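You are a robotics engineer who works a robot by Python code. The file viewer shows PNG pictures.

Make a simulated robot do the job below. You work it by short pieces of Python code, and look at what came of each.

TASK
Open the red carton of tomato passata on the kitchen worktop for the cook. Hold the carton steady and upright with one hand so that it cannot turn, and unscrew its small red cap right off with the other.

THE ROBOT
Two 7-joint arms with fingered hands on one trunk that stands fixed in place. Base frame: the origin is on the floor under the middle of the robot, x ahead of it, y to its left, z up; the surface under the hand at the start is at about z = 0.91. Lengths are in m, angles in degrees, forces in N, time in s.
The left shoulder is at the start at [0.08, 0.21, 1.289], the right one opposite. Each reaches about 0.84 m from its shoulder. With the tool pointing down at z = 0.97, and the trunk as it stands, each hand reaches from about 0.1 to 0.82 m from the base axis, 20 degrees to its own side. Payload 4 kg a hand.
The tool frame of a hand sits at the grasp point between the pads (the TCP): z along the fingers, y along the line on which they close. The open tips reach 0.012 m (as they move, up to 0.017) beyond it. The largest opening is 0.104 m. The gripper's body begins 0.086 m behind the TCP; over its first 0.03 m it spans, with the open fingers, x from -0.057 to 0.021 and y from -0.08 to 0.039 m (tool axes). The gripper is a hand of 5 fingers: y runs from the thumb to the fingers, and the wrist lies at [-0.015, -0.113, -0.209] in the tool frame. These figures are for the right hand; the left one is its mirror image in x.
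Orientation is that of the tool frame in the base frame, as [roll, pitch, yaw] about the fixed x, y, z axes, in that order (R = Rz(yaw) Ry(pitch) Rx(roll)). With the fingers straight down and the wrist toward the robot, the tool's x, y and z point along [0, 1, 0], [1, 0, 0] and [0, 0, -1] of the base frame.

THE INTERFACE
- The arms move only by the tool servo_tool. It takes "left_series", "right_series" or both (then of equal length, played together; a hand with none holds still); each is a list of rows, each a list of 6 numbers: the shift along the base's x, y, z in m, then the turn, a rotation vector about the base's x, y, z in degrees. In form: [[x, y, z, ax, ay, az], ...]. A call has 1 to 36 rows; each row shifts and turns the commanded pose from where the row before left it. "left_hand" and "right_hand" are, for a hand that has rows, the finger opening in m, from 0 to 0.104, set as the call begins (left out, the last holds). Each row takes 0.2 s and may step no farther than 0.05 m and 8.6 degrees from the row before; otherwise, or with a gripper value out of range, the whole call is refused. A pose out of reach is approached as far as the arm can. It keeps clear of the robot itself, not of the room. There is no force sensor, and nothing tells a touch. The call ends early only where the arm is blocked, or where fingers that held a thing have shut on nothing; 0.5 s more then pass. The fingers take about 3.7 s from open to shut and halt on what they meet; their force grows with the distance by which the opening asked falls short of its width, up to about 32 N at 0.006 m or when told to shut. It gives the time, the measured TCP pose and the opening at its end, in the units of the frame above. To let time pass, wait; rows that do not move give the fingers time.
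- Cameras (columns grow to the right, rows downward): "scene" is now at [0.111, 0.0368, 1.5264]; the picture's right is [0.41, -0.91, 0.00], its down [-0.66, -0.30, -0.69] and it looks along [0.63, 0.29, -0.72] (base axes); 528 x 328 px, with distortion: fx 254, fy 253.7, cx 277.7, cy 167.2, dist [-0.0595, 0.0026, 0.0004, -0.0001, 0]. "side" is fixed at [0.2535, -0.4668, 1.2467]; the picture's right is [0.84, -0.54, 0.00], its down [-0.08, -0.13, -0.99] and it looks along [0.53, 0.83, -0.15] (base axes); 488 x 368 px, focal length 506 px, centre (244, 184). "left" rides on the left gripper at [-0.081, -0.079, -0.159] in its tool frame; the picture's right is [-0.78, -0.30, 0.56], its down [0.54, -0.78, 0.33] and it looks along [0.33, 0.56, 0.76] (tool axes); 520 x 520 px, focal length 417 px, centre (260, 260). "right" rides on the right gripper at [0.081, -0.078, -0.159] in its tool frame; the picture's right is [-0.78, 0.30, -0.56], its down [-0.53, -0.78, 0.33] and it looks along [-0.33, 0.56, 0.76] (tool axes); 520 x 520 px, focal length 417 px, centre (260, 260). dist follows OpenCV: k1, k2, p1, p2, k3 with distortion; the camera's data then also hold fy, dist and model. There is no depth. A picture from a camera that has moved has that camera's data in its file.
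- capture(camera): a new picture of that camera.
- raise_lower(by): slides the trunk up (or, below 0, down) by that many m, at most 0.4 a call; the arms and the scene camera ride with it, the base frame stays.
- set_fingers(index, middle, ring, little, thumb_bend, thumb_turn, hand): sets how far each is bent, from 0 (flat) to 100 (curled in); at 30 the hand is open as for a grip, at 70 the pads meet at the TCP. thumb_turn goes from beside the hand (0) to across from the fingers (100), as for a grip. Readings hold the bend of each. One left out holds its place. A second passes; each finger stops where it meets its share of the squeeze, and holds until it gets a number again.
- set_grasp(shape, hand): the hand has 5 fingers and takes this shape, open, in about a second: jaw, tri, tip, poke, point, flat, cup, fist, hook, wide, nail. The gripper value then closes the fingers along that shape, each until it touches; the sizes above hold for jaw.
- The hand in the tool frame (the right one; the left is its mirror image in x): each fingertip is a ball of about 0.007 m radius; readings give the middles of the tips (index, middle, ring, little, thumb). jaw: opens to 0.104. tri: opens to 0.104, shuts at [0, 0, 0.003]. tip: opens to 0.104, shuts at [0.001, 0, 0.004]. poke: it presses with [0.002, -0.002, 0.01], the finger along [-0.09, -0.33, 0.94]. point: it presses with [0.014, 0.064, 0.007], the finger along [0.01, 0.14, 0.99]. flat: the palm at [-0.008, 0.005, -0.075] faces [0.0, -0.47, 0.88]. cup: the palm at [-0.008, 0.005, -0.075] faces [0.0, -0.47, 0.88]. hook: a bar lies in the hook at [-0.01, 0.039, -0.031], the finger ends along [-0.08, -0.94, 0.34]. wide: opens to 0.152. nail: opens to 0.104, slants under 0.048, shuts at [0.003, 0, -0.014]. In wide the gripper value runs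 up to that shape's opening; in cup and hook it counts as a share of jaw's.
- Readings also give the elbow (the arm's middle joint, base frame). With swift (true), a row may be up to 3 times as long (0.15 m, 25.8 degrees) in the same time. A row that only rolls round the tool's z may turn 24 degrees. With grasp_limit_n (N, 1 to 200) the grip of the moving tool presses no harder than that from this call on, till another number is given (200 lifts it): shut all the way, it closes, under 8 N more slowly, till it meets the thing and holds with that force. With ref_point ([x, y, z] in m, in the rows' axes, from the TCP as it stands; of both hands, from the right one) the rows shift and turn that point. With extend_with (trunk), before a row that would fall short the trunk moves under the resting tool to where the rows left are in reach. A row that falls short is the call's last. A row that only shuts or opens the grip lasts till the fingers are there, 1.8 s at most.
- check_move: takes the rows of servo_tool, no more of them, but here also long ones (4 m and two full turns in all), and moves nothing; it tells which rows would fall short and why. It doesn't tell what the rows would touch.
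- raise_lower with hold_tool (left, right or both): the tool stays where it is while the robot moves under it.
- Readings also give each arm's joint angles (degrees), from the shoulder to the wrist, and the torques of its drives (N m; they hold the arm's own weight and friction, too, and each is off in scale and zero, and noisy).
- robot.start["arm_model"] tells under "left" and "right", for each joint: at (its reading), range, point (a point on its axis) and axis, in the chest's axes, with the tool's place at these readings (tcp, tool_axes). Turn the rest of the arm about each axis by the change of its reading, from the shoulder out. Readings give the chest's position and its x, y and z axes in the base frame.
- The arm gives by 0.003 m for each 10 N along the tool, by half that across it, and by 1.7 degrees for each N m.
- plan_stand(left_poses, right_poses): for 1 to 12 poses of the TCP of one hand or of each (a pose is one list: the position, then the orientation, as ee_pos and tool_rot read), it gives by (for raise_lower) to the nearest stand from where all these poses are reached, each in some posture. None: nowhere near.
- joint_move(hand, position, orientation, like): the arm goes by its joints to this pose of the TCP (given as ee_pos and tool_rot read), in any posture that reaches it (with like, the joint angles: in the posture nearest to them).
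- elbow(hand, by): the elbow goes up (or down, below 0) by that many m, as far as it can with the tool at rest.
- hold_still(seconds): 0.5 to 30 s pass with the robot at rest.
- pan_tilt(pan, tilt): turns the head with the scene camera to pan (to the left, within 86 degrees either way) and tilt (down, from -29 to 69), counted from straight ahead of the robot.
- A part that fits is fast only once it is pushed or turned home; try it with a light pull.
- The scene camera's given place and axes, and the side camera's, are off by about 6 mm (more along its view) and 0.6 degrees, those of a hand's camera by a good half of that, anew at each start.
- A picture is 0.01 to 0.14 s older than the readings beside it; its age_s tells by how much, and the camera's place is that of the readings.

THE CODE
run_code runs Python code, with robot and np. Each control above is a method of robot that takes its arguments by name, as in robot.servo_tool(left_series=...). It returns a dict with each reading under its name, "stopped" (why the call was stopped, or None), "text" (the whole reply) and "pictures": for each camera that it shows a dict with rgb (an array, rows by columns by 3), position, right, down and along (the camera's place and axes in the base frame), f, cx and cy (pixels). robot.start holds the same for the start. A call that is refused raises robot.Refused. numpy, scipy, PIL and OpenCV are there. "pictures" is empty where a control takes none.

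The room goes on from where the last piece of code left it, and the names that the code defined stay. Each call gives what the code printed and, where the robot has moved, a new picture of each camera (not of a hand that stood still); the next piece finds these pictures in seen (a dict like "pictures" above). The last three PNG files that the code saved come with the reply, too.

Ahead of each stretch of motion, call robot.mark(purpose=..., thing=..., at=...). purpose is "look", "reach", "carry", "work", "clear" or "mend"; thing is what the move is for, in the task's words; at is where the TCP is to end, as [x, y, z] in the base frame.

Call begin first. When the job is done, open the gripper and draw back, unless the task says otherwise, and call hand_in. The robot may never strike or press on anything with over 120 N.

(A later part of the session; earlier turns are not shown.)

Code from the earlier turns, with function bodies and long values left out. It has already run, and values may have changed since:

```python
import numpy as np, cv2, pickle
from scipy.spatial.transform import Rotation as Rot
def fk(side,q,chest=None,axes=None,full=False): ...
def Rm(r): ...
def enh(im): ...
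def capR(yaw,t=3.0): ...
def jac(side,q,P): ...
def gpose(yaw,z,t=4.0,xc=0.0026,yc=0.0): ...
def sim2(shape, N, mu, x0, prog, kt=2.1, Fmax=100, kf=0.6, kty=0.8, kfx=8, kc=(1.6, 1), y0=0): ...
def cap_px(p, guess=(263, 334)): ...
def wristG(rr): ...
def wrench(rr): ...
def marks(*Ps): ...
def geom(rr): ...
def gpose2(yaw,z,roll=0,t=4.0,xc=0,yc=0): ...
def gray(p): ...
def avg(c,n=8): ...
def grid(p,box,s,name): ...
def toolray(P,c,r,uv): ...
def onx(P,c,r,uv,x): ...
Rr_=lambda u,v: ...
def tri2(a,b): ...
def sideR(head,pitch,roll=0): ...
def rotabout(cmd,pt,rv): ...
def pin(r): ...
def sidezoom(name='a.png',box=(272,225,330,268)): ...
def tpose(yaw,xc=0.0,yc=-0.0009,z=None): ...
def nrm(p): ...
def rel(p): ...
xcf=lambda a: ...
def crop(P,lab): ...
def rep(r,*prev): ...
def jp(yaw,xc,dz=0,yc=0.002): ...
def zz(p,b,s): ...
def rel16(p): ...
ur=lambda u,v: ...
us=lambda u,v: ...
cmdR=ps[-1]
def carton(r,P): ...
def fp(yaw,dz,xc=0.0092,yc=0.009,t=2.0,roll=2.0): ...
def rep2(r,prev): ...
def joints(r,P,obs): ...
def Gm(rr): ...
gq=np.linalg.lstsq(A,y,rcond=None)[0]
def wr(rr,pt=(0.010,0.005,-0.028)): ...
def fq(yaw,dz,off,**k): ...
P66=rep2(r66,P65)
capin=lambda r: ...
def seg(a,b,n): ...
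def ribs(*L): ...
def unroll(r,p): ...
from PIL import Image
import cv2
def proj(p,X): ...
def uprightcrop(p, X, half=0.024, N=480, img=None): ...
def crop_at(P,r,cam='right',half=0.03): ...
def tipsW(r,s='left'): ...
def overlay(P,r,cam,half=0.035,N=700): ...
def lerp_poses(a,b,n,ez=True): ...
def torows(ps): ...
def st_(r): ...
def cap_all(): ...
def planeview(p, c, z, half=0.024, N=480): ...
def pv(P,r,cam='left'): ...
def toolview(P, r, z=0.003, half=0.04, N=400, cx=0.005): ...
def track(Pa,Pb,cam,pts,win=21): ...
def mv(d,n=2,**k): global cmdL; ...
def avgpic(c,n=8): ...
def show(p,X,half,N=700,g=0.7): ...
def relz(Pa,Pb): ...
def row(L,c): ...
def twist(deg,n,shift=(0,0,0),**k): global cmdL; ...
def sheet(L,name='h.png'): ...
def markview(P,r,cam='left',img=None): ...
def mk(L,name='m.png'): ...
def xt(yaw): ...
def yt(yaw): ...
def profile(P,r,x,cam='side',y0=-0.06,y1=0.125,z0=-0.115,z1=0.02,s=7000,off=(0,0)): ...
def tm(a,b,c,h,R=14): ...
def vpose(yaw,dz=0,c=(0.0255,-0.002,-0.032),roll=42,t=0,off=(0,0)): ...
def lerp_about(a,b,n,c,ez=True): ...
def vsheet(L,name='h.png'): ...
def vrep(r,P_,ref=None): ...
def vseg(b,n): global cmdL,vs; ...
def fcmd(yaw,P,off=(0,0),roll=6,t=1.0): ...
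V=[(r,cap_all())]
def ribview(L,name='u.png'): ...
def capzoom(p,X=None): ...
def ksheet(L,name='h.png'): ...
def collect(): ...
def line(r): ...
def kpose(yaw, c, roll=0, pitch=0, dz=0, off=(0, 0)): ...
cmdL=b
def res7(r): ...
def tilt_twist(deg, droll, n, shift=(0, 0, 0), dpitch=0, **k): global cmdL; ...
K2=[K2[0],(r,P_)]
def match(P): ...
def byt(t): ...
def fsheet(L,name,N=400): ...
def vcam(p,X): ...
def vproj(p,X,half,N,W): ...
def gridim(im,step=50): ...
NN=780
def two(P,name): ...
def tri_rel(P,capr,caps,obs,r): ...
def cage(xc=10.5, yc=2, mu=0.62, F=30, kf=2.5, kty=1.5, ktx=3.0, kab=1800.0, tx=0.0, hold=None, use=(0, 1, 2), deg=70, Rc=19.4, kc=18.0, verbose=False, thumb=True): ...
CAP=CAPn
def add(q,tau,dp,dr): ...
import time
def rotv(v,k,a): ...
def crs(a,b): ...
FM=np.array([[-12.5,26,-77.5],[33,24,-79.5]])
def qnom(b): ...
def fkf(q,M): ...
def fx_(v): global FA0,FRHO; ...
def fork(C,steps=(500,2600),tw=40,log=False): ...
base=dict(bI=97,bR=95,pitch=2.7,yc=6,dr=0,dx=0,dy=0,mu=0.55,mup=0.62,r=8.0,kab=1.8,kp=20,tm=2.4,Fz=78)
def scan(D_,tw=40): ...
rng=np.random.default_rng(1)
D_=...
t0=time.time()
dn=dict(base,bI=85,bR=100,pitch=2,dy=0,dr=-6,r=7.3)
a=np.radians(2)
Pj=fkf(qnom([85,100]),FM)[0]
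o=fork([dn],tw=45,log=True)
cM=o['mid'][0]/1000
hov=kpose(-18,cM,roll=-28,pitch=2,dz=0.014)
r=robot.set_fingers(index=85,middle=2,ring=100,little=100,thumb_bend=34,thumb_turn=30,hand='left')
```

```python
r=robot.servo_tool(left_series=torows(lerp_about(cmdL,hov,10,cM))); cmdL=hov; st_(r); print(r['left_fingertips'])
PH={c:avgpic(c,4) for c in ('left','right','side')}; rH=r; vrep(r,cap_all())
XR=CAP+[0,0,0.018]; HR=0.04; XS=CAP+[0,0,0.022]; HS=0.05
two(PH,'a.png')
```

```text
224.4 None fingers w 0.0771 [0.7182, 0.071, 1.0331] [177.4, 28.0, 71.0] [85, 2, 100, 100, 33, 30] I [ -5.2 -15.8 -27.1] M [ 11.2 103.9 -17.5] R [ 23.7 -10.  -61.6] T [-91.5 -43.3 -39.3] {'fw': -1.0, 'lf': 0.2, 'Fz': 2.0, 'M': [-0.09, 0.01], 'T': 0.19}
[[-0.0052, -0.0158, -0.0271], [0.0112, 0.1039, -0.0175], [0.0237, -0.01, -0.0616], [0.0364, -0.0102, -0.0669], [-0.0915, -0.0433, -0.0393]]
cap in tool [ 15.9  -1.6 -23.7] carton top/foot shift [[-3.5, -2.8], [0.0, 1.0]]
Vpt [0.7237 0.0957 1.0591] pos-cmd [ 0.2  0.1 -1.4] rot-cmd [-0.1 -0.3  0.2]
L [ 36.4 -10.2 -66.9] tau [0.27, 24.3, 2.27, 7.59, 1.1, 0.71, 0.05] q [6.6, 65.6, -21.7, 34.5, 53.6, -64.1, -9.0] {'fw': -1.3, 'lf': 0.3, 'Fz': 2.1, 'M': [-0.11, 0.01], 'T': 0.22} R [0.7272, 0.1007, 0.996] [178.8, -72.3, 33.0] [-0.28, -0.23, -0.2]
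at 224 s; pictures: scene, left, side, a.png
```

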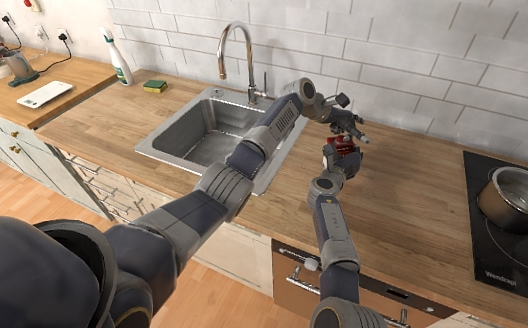

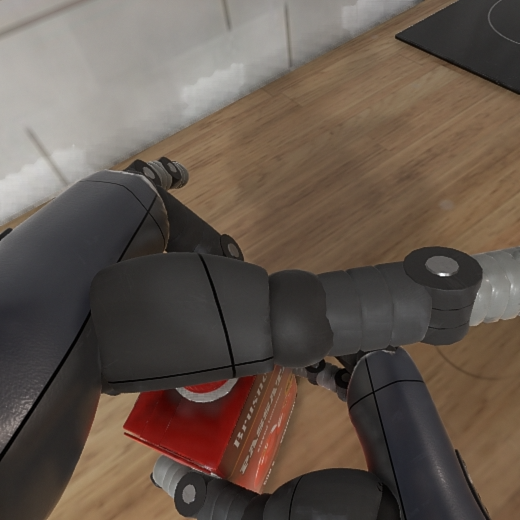

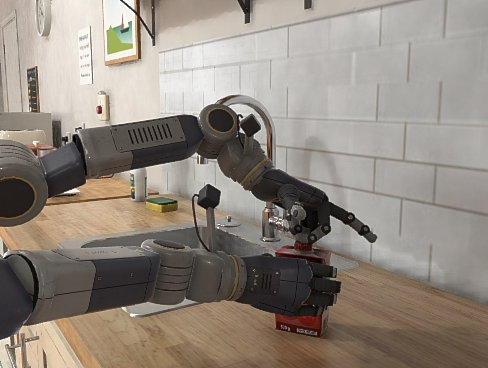

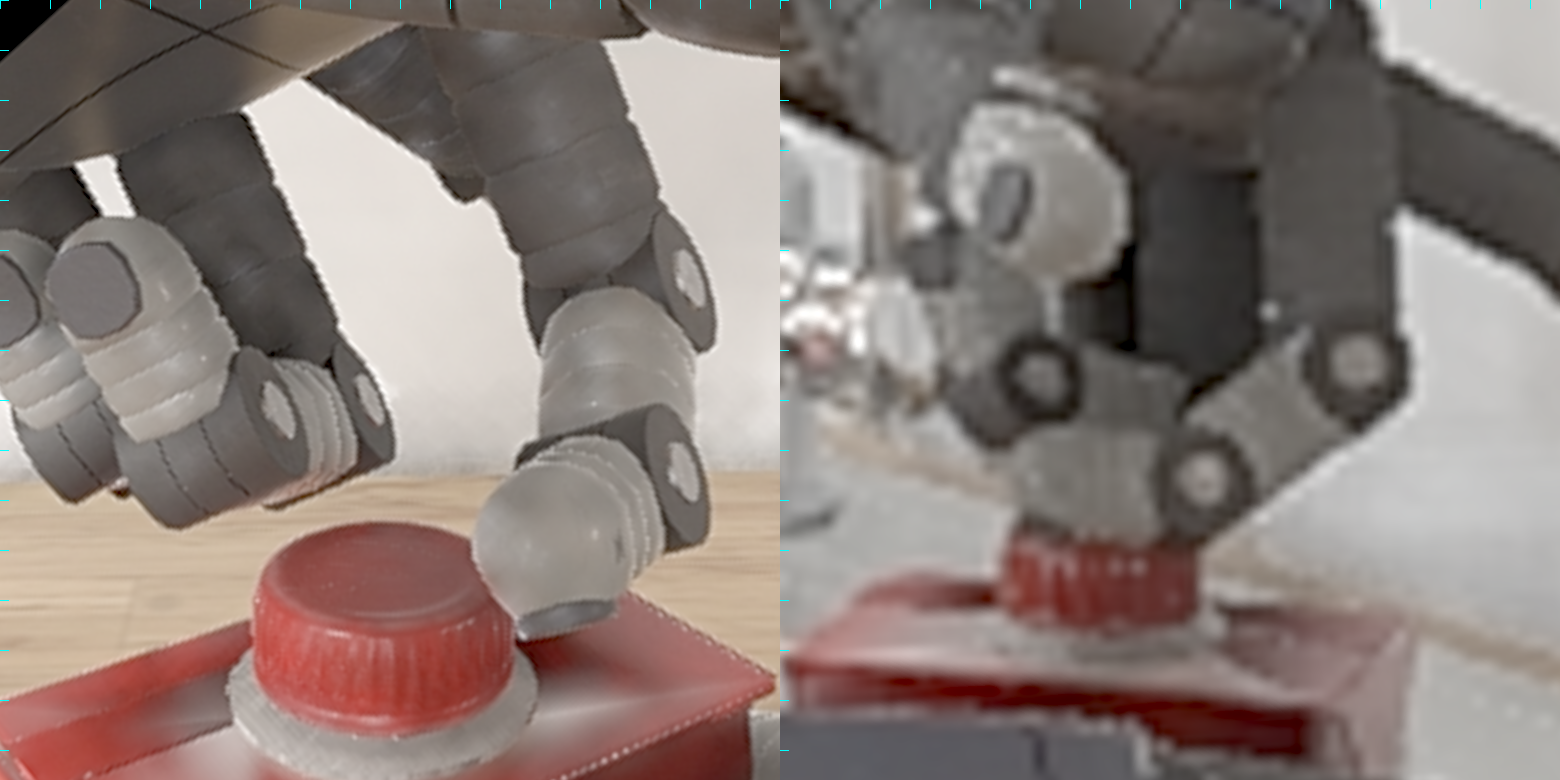

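```python
tri_rel(PH,(383,570),(322,533),{'idxDIP':((683,472),(424,478),7.3),'idxPIP':((689,280),(576,366),7.8),'idxTip':((553,542),(283,487),0),'ringDIP':((279,409),(259,378),7.3),'ringTip':((127,292),(190,290),0)},rH)
def vback(p,X,half,N,uv,o,plane):
    C,a,rt,dn,d=vcam(p,X); u=(np.array(uv)-o-(N-1)/2)/((N-1)/2)*half; D=a*d+rt*u[0]+dn*u[1]; n_,p_=plane
    return C+D*((p_-C)@n_)/(D@n_)
R=Rm(rH['left_tool_rot']); pL_=np.array(rH['left_ee_pos']); o1=np.array((383,570))-vproj(PH['right'],XR,HR,NN,CAP)
for yy in (14,16,18,20):
    w=vback(PH['right'],XR,HR,NN,(371,398),o1,(R[:,1],pL_+R[:,1]*yy/1000))+R[:,0]*0.0078; print(yy,(R.T@(w-pL_)*1000).round(1))
```

```text
224.4 [177.4, 28.0, 71.0] offs [-6. 24.] [-67. -22.] tips [[-5.2, -15.8, -27.099999999999998], [23.7, -10.0, -61.6]]
   idxDIP rel cap (x left,y fwd,up) [-24.1   1.8  11.1] tool [-10.6   0.1 -22.1] [ 0. -0. -0.  0.]
   idxPIP rel cap (x left,y fwd,up) [-20.9  23.7  24.1] tool [-13.9  22.6 -34.1] [ 0.  1.  1. -4.]
   idxTip rel cap (x left,y fwd,up) [-20.5 -13.1  12.3] tool [ -8.  -14.6 -25.6] [ 0. -0. -0.  0.]
   ringDIP rel cap (x left,y fwd,up) [15.9 -5.  15.8] tool [ 22.5  -5.7 -45.3] [ 0.  0.  0. -1.]
   ringTip rel cap (x left,y fwd,up) [23.7 -8.9 31.1] tool [ 22.1  -8.8 -62.6] [  0.   3.   2. -10.]
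14 [ 22.6  14.  -37.9]
16 [ 23.5  16.  -37.4]
18 [ 24.4  18.  -36.9]
20 [ 25.4  20.  -36.4]
at 224 s; pictures: none, as the robot has not moved
```

```python
def shiftpx(A,B,box,up=8):
    x0,y0,x1,y1=box; m=6
    g=lambda P,b:cv2.resize(np.asarray(P['rgb'],np.float32)[b[1]:b[3],b[0]:b[2]],None,fx=up,fy=up,interpolation=cv2.INTER_CUBIC)
    s=cv2.matchTemplate(g(B,(x0-m,y0-m,x1+m,y1+m)),g(A,box),cv2.TM_CCOEFF_NORMED);_,v,_,l=cv2.minMaxLoc(s); return (np.array(l)/up-m).round(2).tolist(),round(v,2)
def lean(A,B):
    print('foot',shiftpx(A['side'],B['side'],(277,318,326,337)),'top',shiftpx(A['side'],B['side'],(278,250,332,261)))
for nm,Q in (('V0',V[0][1]),('V1',V[1][1]),('P66',P66),('K',K2[0][1])): print(nm,end=' '); lean(Q,PH)
Image.fromarray(np.hstack([show(Q['side'],np.r_[CAP[:2],0.98],0.085,700,0.7) for Q in (K2[0][1],PH)])).save('a.png')
```

```text
V0 foot ([0.62, -1.12], 0.87) top ([-0.25, -0.75], 0.91)
V1 foot ([0.0, -1.5], 0.89) top ([-0.5, -1.0], 0.89)
P66 foot ([0.88, -0.88], 0.91) top ([-0.12, -0.62], 0.9)
K foot ([-0.12, -0.88], 0.91) top ([-0.75, -0.5], 0.91)
at 224 s; pictures: a.png
```

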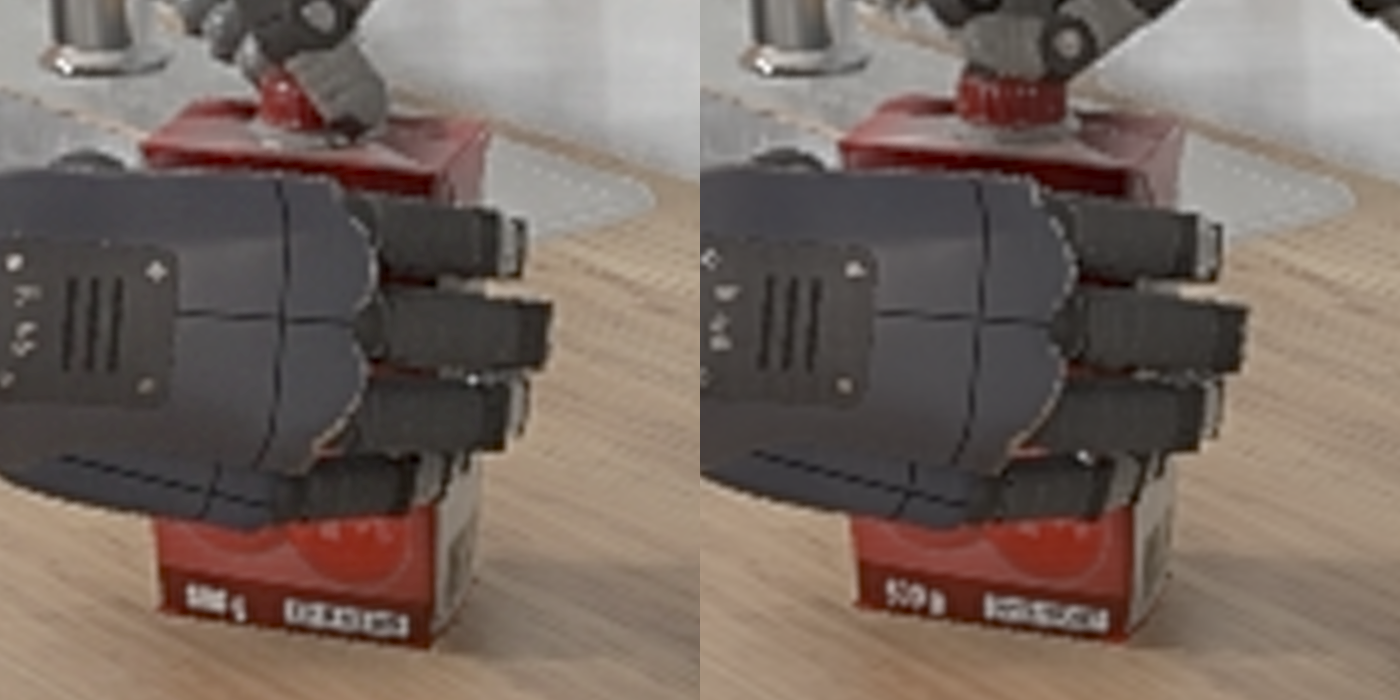

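```python
CAP=np.array([0.7240,0.0994,1.0465]); AX=np.r_[CAP[:2],0]
q=rH['left_joint angles'];Pq,Rk=fk('left',q);J=jac('left',q,Pq+Rk@cM); Cj=1/np.array([1055,1175,940,740,693,900,1e4])
give=J.T@(Cj*J[:,2])+np.array([-0.000057,0,0.00004,0,-0.000055,0]); print((give[:3]*1000).round(3),np.degrees(give[3:]).round(4))
give[2]=0.00055
res0=np.array(rH['left_joint torques'])-Gm(rH)@gq; res0[:5]*=0.5
def scmd(yaw,P,dz,ox=0,oy=0,roll=28,pitch=2):
    p,R=kpose(yaw,cM,roll=-roll,pitch=pitch,dz=dz/1000,off=(ox/1000,oy/1000)); piv=p+R@cM
    R2=Rot.from_rotvec(-give[3:]*P).as_matrix()@R
    return (piv-give[:3]*P-R2@cM,R2)
def wr2(r):
    q=r['left_joint angles'];P,R=fk('left',q);J=jac('left',q,P+R@cM);res=np.array(r['left_joint torques'])-Gm(r)@gq-res0
    s_=np.array([.6,1.,.6,.7,.35,.35,.05]); B=np.vstack([J/s_[:,None],[0,0,0,1/.1,0,0],[0,0,0,0,1/.1,0]]);w=np.linalg.lstsq(B,np.r_[res/s_,0,0],rcond=None)[0]
    return w.round(2),res.round(2),J[6].round(3)
SS=[]; ss=np.array([-18,0,14,0,0,28,2.]); pR_=0
def srep(r):
    P_=cap_all(); SS.append((r,P_)); R=Rm(r['left_tool_rot'])
    print('   mid-CAP',((np.array(r['left_ee_pos'])+R@cM-CAP)*1000).round(1),'W',*wr2(r))
    print('   R',r['right_ee_pos'],Rot.from_matrix(Rm(r['right_tool_rot'])@cmdR[1].T).as_rotvec(degrees=True).round(2),r['right_joint torques'],r['chest position'],end=' '); lean(PH,P_)
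def sseg(*legs):
    global cmdL,ss,cmdR
    ps=[cmdL]; rr=[]
    for b,n in legs:
        b=np.array(b,float)
        for i in range(1,n+1): ps.append(scmd(*(ss+(b-ss)*i/n))); rr.append([float((b[1]-ss[1])/n*0.00006),0,0,0,0,0])
        ss=b
    dR=sum(x[0] for x in rr); k=dict(right_series=rr) if abs(dR)>1e-6 else {}
    r=robot.servo_tool(left_series=torows(ps),**k); cmdL=ps[-1]; cmdR=(cmdR[0]+[dR,0,0],cmdR[1]); st_(r); srep(r); return r
def ssheet(k=2,name='s.png'):
    Image.fromarray(np.vstack([np.hstack([show(P_[c],CAP+o,h,620,0.55) for _,P_ in SS[-k:]]) for c,o,h in (('right',[0,0,0.004],0.036),('side',[-0.005,0.004,0.012],0.045))])).save(name)
robot.mark(purpose='work',thing='small red cap',at=scmd(20,0,-3)[0].round(4).tolist())
r=sseg(((-20,0,6,0,0,28,2),3),((-10,25,1,0,0,28,2),4)); ssheet(1)
```

```text
[ 0.105 -0.062  0.606] [-0.017  -0.0646 -0.0032]
226.3 None fingers w 0.0777 [0.7216, 0.0744, 1.0187] [178.4, 27.5, 79.2] [85, 2, 100, 100, 33, 30] I [ -5.1 -15.2 -26.2] M [ 11.2 103.9 -17.5] R [ 24.8 -10.6 -63.8] T [-91.5 -43.3 -39.3] {'fw': -0.9, 'lf': -0.4, 'Fz': -19.8, 'M': [-0.21, 0.0], 'T': 0.62}
   mid-CAP [ 0.1 -0.  -1.5] W [  1.59   0.08 -22.45  -0.02  -0.     0.05] [  0.24 -14.47  -2.87  -8.24  -1.97  -2.03  -0.19] [ 0.    -0.014  0.01  -0.548  0.47   0.692]
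   R [0.7268, 0.1006, 0.9962] [-0.25 -0.52  1.13] [2.34, 11.83, 0.1, 5.55, -0.21, -0.28, -0.14] [0.0014, 0.0009, 1.2896] foot ([0.0, 0.12], 0.98) top ([-0.25, 0.12], 0.9)
at 226 s; pictures: scene, left, side, s.png
```

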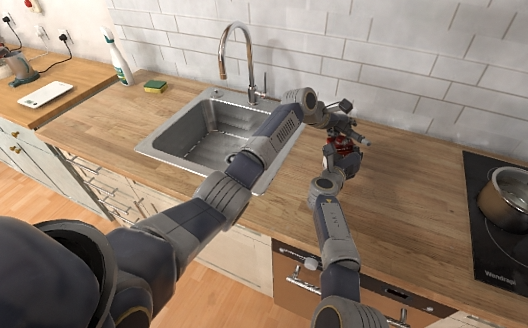

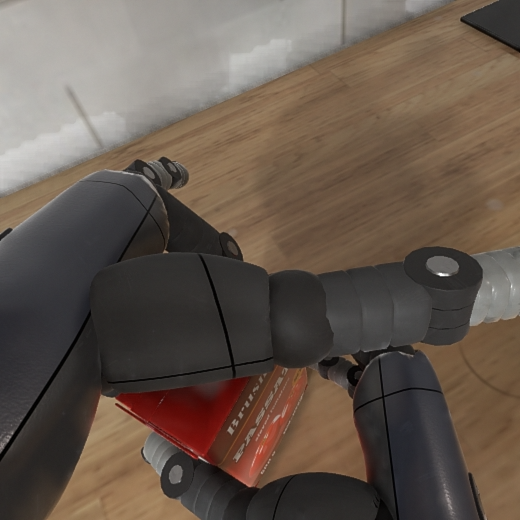

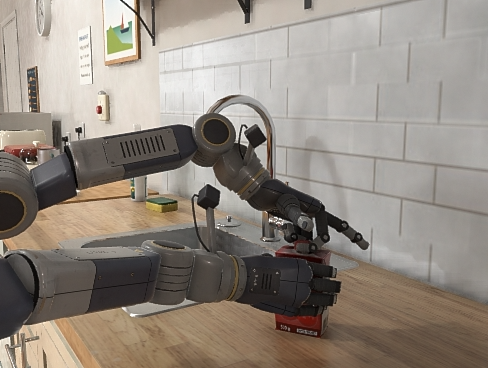

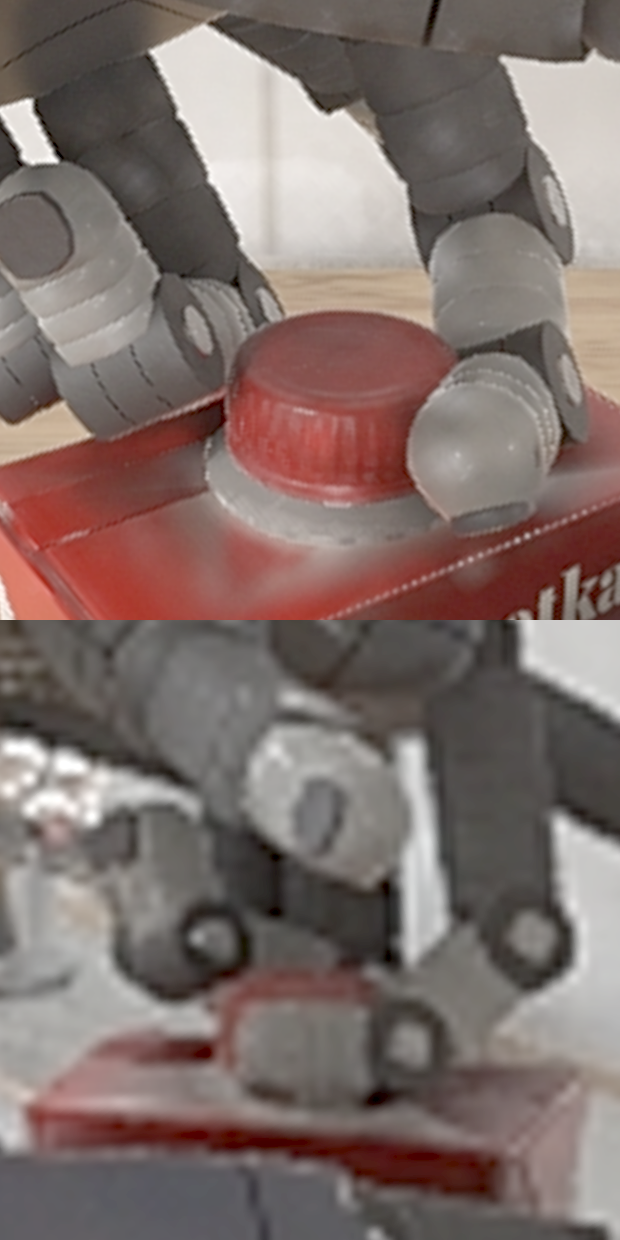

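```python
XR=CAP+[0,0,0.008]; HR=0.04; XS=CAP+[0,0,0.012]; HS=0.05
PA={c:avgpic(c,4) for c in ('right','side')}; two(PA,'a.png')
```

```text
at 226 s; pictures: a.png
```

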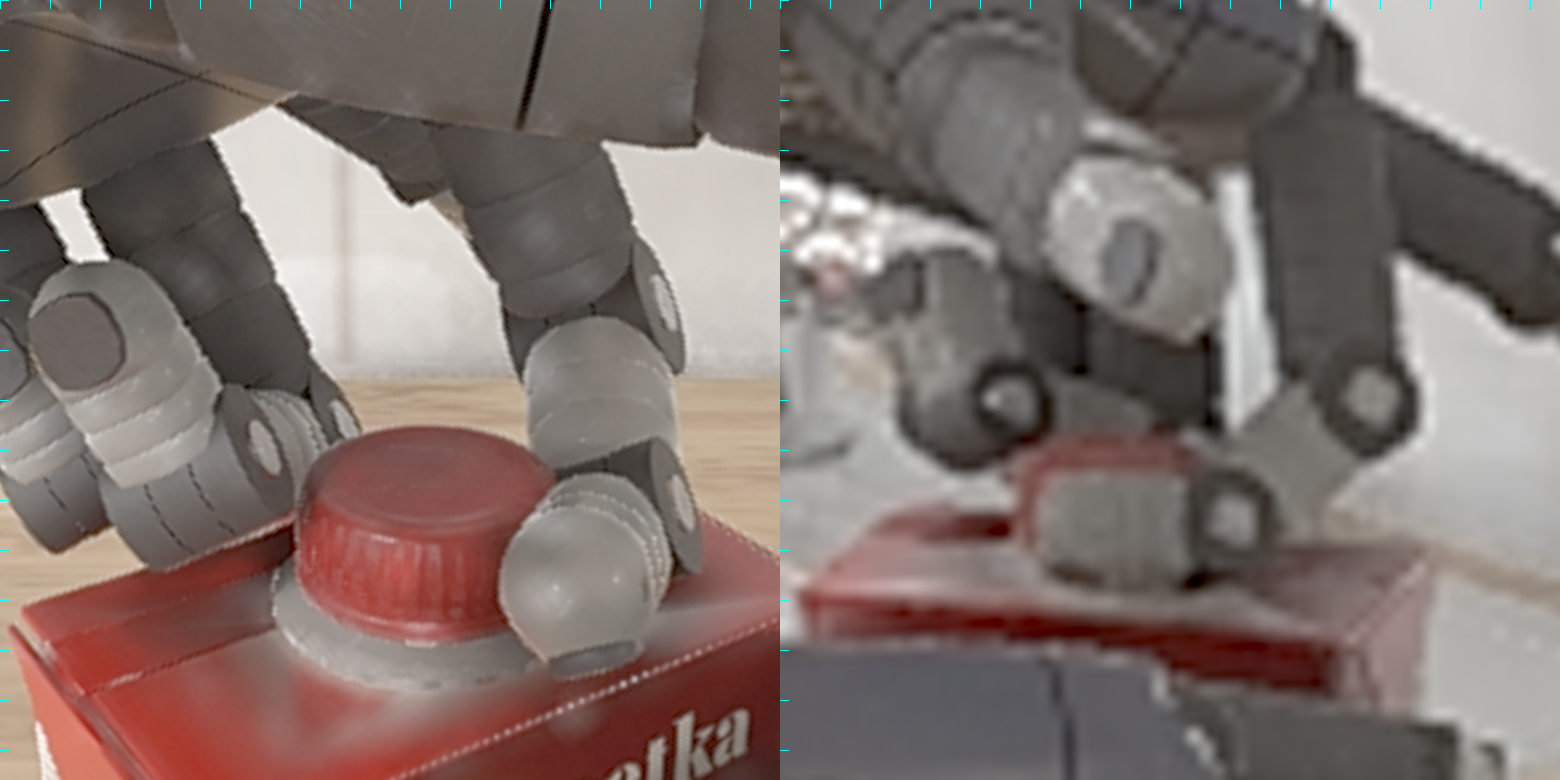

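```python
print(vproj(PA['side'],XS,HS,NN,CAP))
tri_rel(PA,(428,476),(329,452),{'idxDIP':((681,504),(452,517),7.3),'idxPIP':((666,304),(588,402),7.8),'idxTip':((577,585),(310,523),0),'ringDIP':((264,448),(234,404),7.3),'ringTip':((105,340),(160,305),0)},r)
```

```text
[389.5    479.7145]
226.3 [178.4, 27.5, 79.2] offs [38. 17.] [-61. -28.] tips [[-5.1000000000000005, -15.2, -26.200000000000003], [24.8, -10.6, -63.8]]
   idxDIP rel cap (x left,y fwd,up) [-19.8   3.2  -5.8] tool [ -5.6   1.5 -21.9] [-0.  0.  0. -1.]
   idxPIP rel cap (x left,y fwd,up) [-15.9  25.8   7.3] tool [ -8.1  24.4 -34.7] [-0.  3.  2. -7.]
   idxTip rel cap (x left,y fwd,up) [-17.  -12.4  -3.9] tool [ -4.  -14.  -25.3] [ 0. -0. -1.  1.]
   ringDIP rel cap (x left,y fwd,up) [22.7 -4.9  0.7] tool [ 29.2  -5.9 -47.5] [-0.  1.  1. -2.]
   ringTip rel cap (x left,y fwd,up) [31.4 -7.4 15.8] tool [ 29.9  -7.9 -64.9] [-0.  2.  2. -6.]
at 226 s; pictures: none, as the robot has not moved
```

```python
for yw in (-35,-28,35,45):
    print(yw,robot.check_move(left_series=torows([cmdL]+[scmd(-10+(yw+10)*i/4,25,1) for i in range(1,5)]))['text'][:160].replace('\n',' | '))
o_=-2.5*yt(-15)
r=sseg(((-24,10,-1.5,o_[0],o_[1],29,2),5)); ssheet(2)
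```

```text
-35 every row is in reach | left fingertips at the last pose, as now bent (base frame): [[0.7, 0.095, 1.033], [0.804, 0.035, 1.018], [0.73, 0.128, 1.052], [0.737, 0.1
-28 every row is in reach | left fingertips at the last pose, as now bent (base frame): [[0.701, 0.092, 1.033], [0.811, 0.045, 1.018], [0.726, 0.129, 1.052], [0.732, 
35 every row is in reach | left fingertips at the last pose, as now bent (base frame): [[0.721, 0.079, 1.032], [0.812, 0.156, 1.019], [0.699, 0.117, 1.053], [0.692, 
45 every row is in reach | left fingertips at the last pose, as now bent (base frame): [[0.724, 0.079, 1.032], [0.801, 0.171, 1.019], [0.697, 0.113, 1.052], [0.688, 
227.8 None fingers w 0.08 [0.7138, 0.0764, 1.0175] [177.9, 28.9, 65.5] [84, 2, 99, 100, 33, 30] I [ -2.8 -15.1 -22.9] M [ 11.2 103.9 -17.5] R [ 23.4  -8.7 -61.9] T [-91.5 -43.3 -39.3] {'fw': -0.8, 'lf': 0.9, 'Fz': -7.5, 'M': [-0.14, -0.02], 'T': -0.12}
   mid-CAP [-1.9  1.3 -3.4] W [ 0.36  0.84 -9.47 -0.02 -0.01 -0.55] [ 0.12 -6.89 -0.89 -3.02 -1.15 -0.79 -0.48] [-0.003 -0.014  0.011 -0.422  0.603  0.677]
   R [0.7269, 0.1002, 0.9963] [-0.36 -0.46  0.44] [1.76, 12.41, -0.79, 4.68, -0.42, -0.11, -0.04] [0.0028, 0.0006, 1.2893] foot ([-0.12, 0.12], 0.95) top ([-0.12, 0.0], 0.84)
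at 228 s; pictures: scene, left, side, s.png
```

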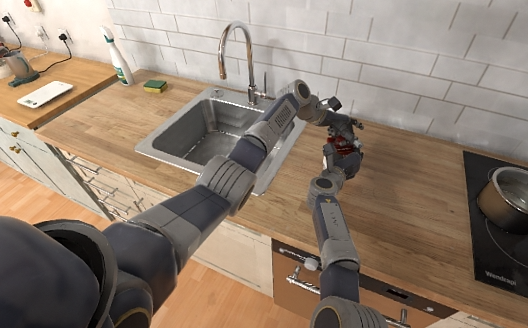

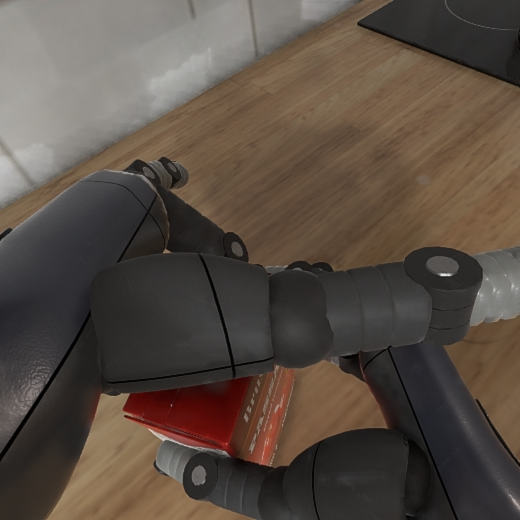

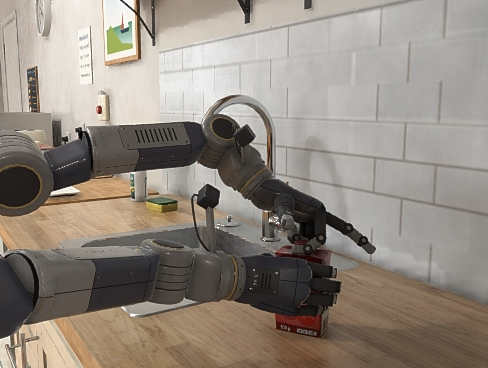

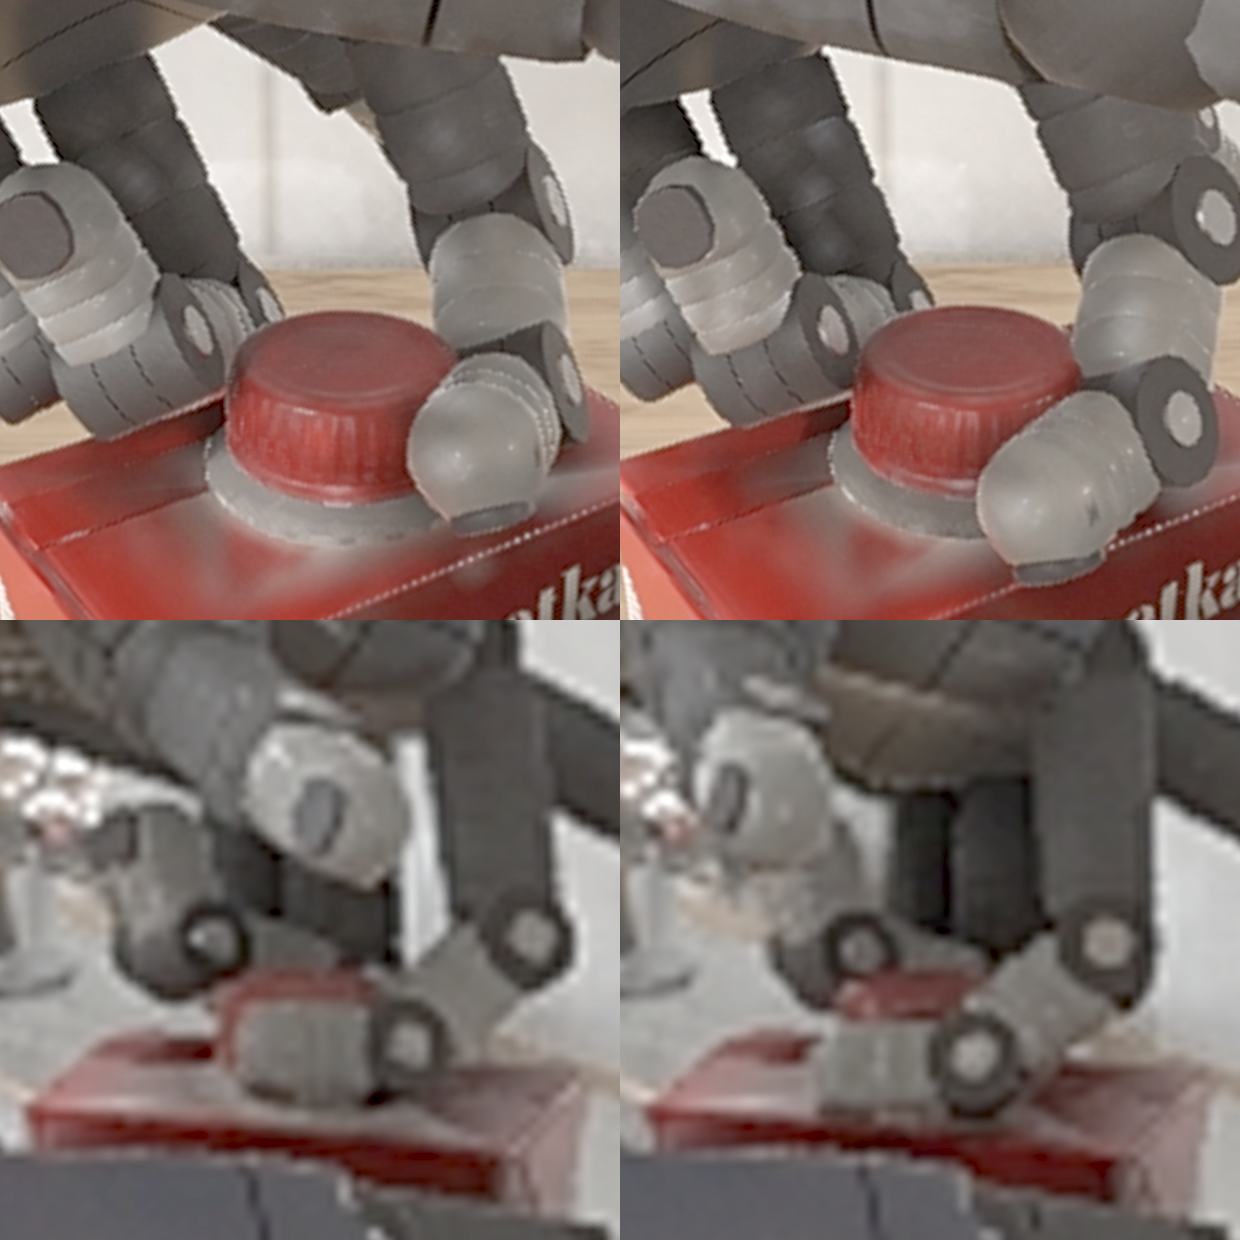

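```python
r=sseg(((-26,28,-1.5,o_[0],o_[1],29,2),2))
r=robot.set_fingers(ring=95,hand='left'); st_(r); srep(r); ssheet(2)
```

```text
228.7 None fingers w 0.077 [0.7151, 0.0761, 1.0156] [178.1, 28.1, 63.2] [85, 2, 100, 100, 33, 30] I [ -4.4 -15.4 -25.4] M [ 11.2 103.9 -17.5] R [ 24.9 -11.3 -63.5] T [-91.5 -43.3 -39.3] {'fw': -5.1, 'lf': 4.1, 'Fz': -22.8, 'M': [-0.18, -0.0], 'T': 0.91}
   mid-CAP [ 0.4  0.3 -4.9] W [ -4.01   1.72 -25.52  -0.02   0.     0.16] [  0.7  -16.99  -2.96 -10.2   -3.57  -1.99  -0.16] [-0.003 -0.014  0.01  -0.398  0.61   0.686]
   R [0.7269, 0.1002, 0.9963] [-0.36 -0.35  0.73] [2.86, 12.4, -0.06, 6.29, -0.4, -0.31, -0.13] [0.0029, 0.0004, 1.2902] foot ([-0.25, 0.12], 0.91) top ([-0.12, 0.12], 0.84)
230.0 None fingers w 0.078 [0.7144, 0.0774, 1.0172] [178.1, 28.2, 63.0] [84, 2, 97, 100, 33, 30] I [ -3.6 -14.4 -25.2] M [ 11.2 103.9 -17.5] R [ 24.8 -14.1 -59.1] T [-91.5 -43.3 -39.3] {'fw': -5.6, 'lf': 3.2, 'Fz': -21.7, 'M': [-0.2, -0.01], 'T': 0.83}
   mid-CAP [-0.2  1.6 -3.4] W [ -4.25   0.6  -24.49  -0.02   0.     0.14] [  0.04 -16.66  -3.01  -9.58  -3.13  -2.    -0.15] [-0.003 -0.014  0.01  -0.395  0.612  0.685]
   R [0.7267, 0.1002, 0.9964] [-0.36 -0.35  0.83] [2.79, 12.24, -0.11, 6.06, -0.3, -0.26, -0.09] [0.0024, 0.0009, 1.2901] foot ([-0.25, 0.12], 0.91) top ([-0.25, 0.12], 0.81)
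at 230 s; pictures: scene, side, s.png
```

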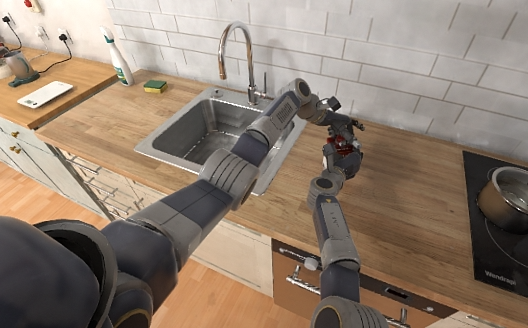

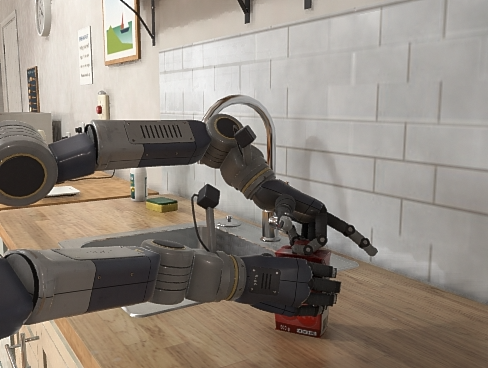

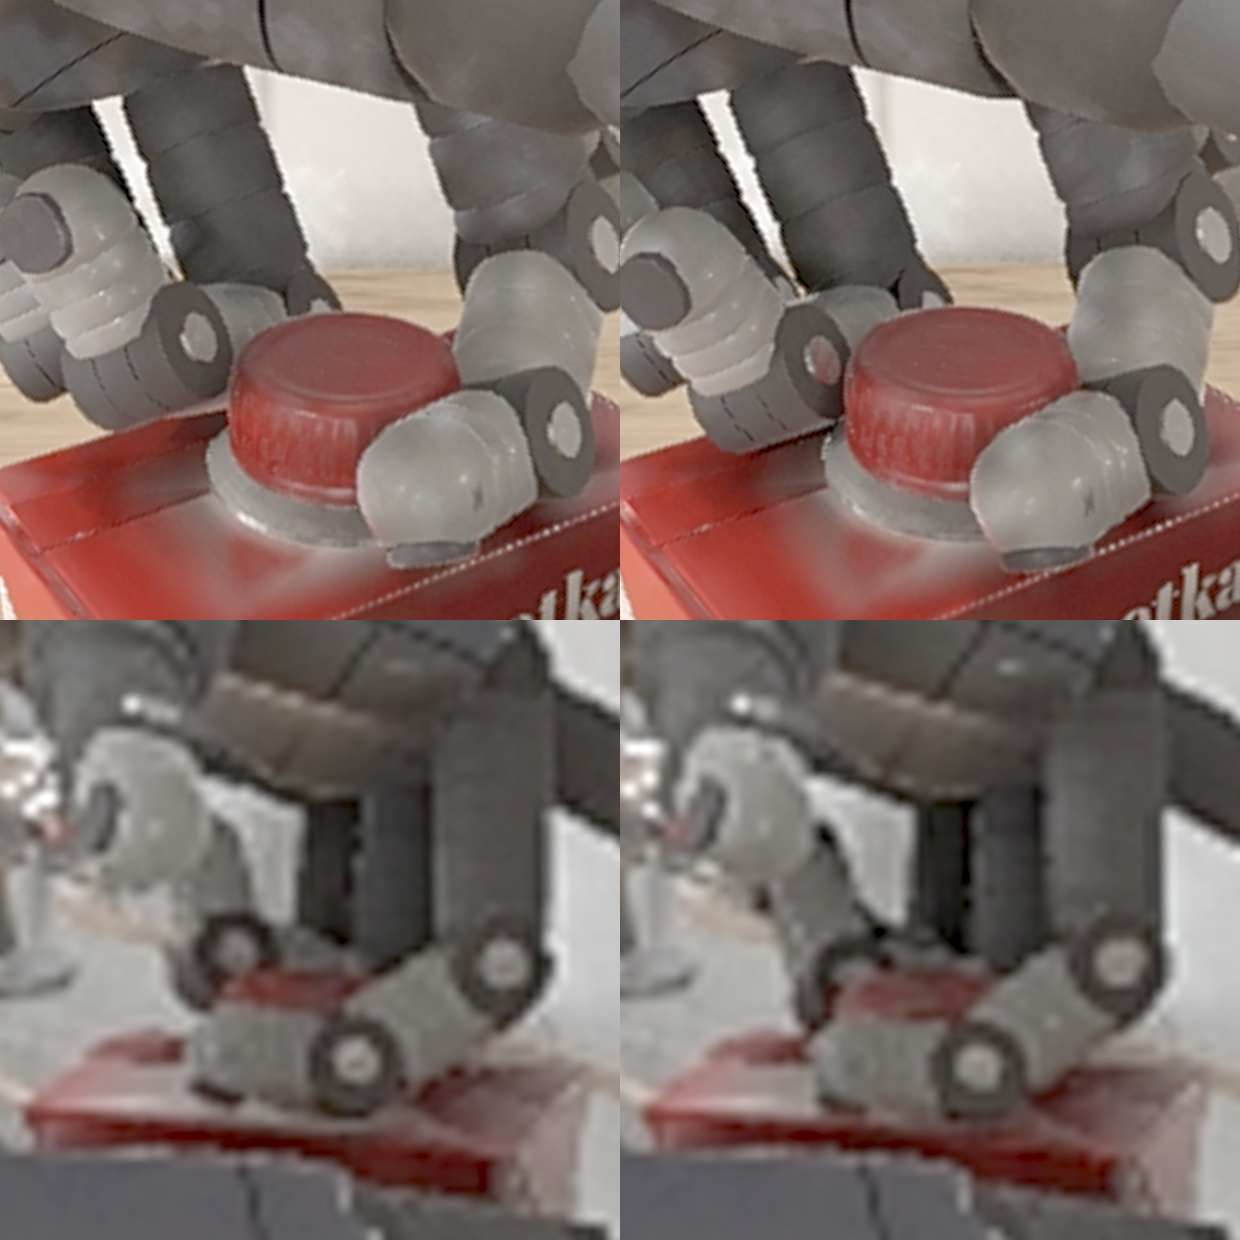

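```python
o_=-1.5*yt(-10)
r=sseg(((-4,14,-3,o_[0],o_[1]+0.5,27.5,2),6)); ssheet(2)
```

```text
231.7 None fingers w 0.0792 [0.7218, 0.0772, 1.0167] [177.8, 26.9, 84.4] [84, 2, 96, 100, 33, 30] I [ -2.7 -13.8 -25.9] M [ 11.2 103.9 -17.5] R [ 23.1 -13.4 -56.8] T [-91.5 -43.3 -39.3] {'fw': 0.5, 'lf': -1.9, 'Fz': -11.1, 'M': [-0.22, 0.01], 'T': 0.73}
   mid-CAP [-2.4  2.6 -3.3] W [  3.    -0.78 -13.27  -0.03  -0.     0.39] [ 0.22 -8.62 -0.92 -4.93 -0.75 -0.87  0.16] [ 0.002 -0.014  0.01  -0.596  0.41   0.69 ]
   R [0.7268, 0.1009, 0.9963] [-0.12 -0.55  1.51] [1.72, 10.75, 0.45, 5.19, -0.16, -0.56, -0.18] [0.0006, 0.0017, 1.2907] foot ([0.0, 0.12], 0.94) top ([-0.25, -0.12], 0.82)
at 232 s; pictures: scene, left, side, s.png
```

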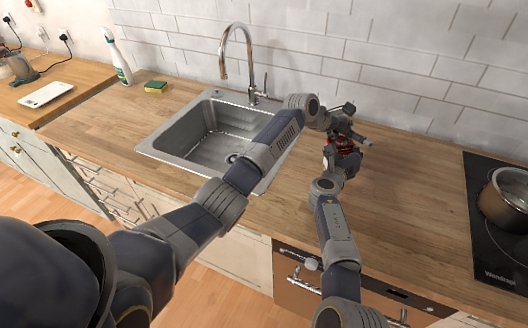

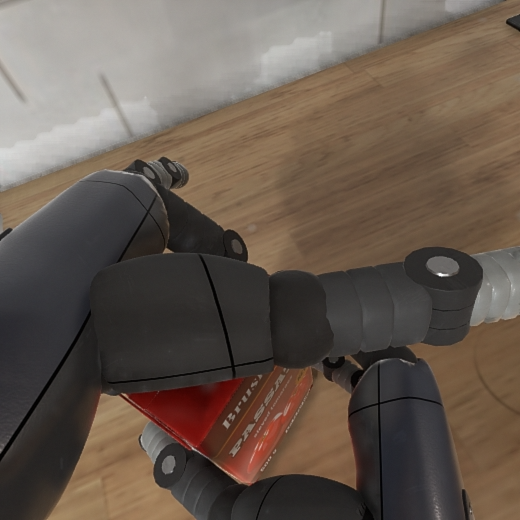

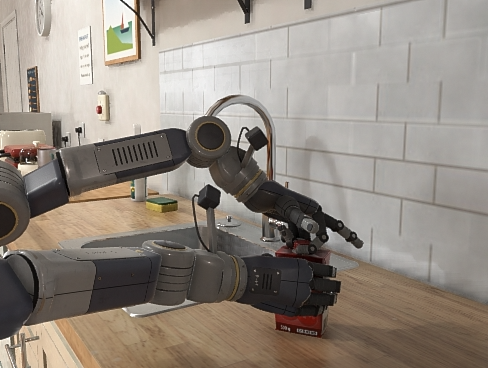

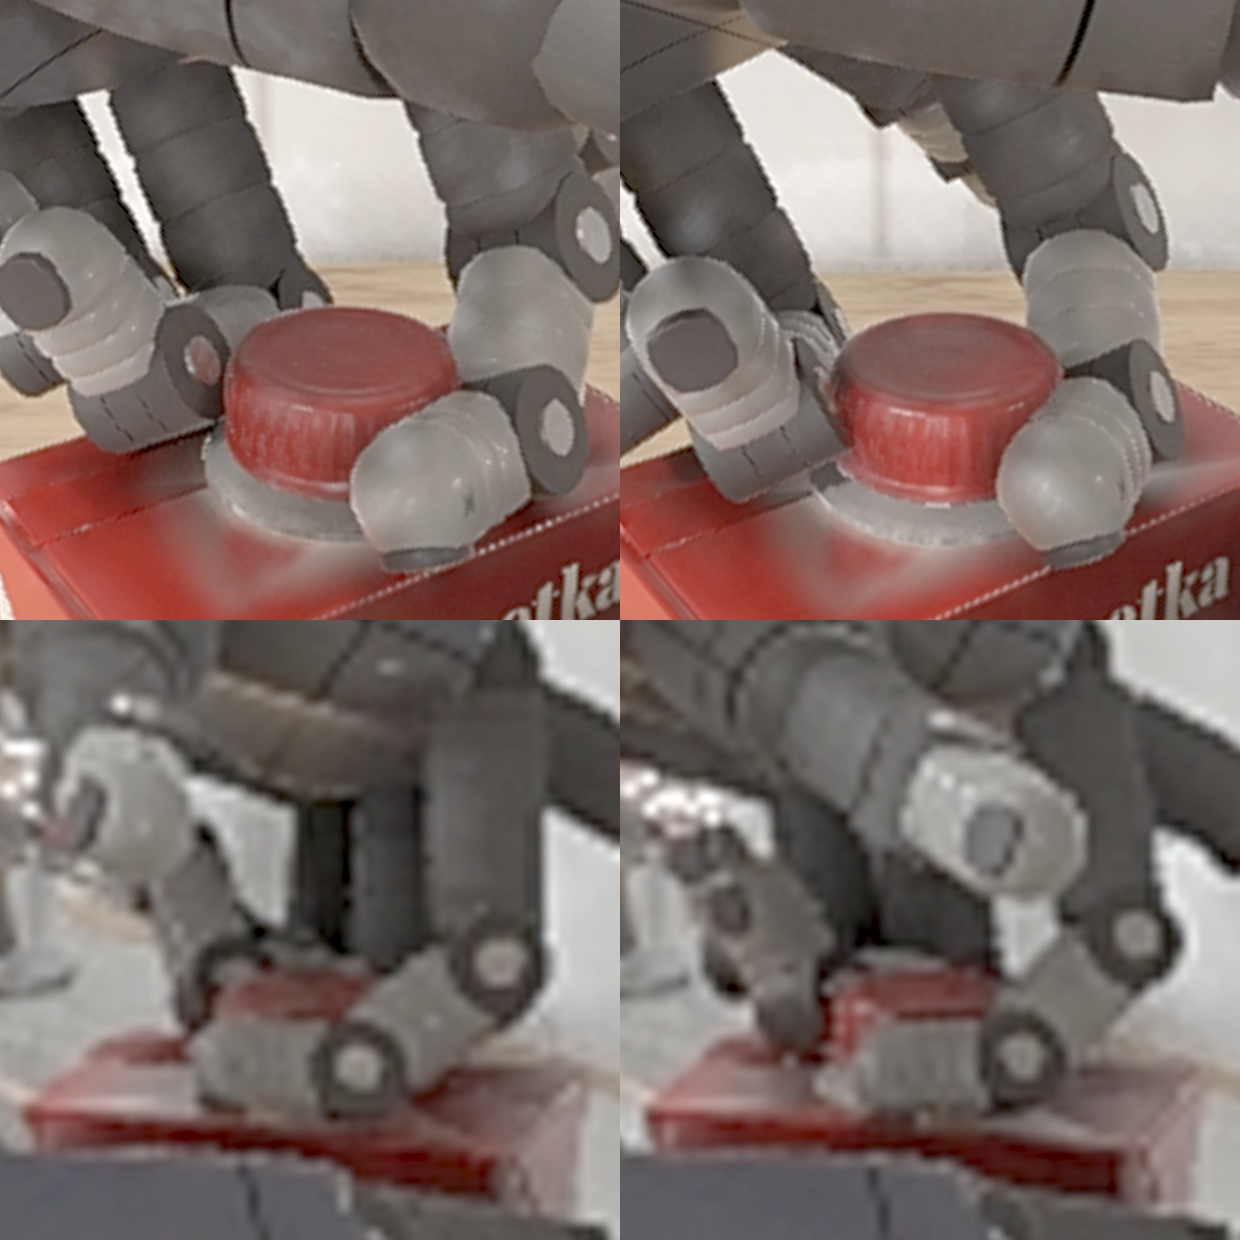

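```python
PA={c:avgpic(c,8) for c in ('right','side')}; two(PA,'a.png')
def topmarks(p):
    im=show(p,CAP+[0,-0.004,-0.005],0.018,520,0.7)
    g=im[...,1].astype(np.float32)+im[...,2]; e=cv2.GaussianBlur(g,(0,0),1.8)-cv2.GaussianBlur(g,(0,0),8)
    return np.vstack([im,np.dstack([np.clip(128+e*9,0,255).astype(np.uint8)]*3)])
Image.fromarray(np.hstack([topmarks(PH['right']),topmarks(PA['right'])])).save('m.png')
```

```text
at 232 s; pictures: a.png, m.png
```

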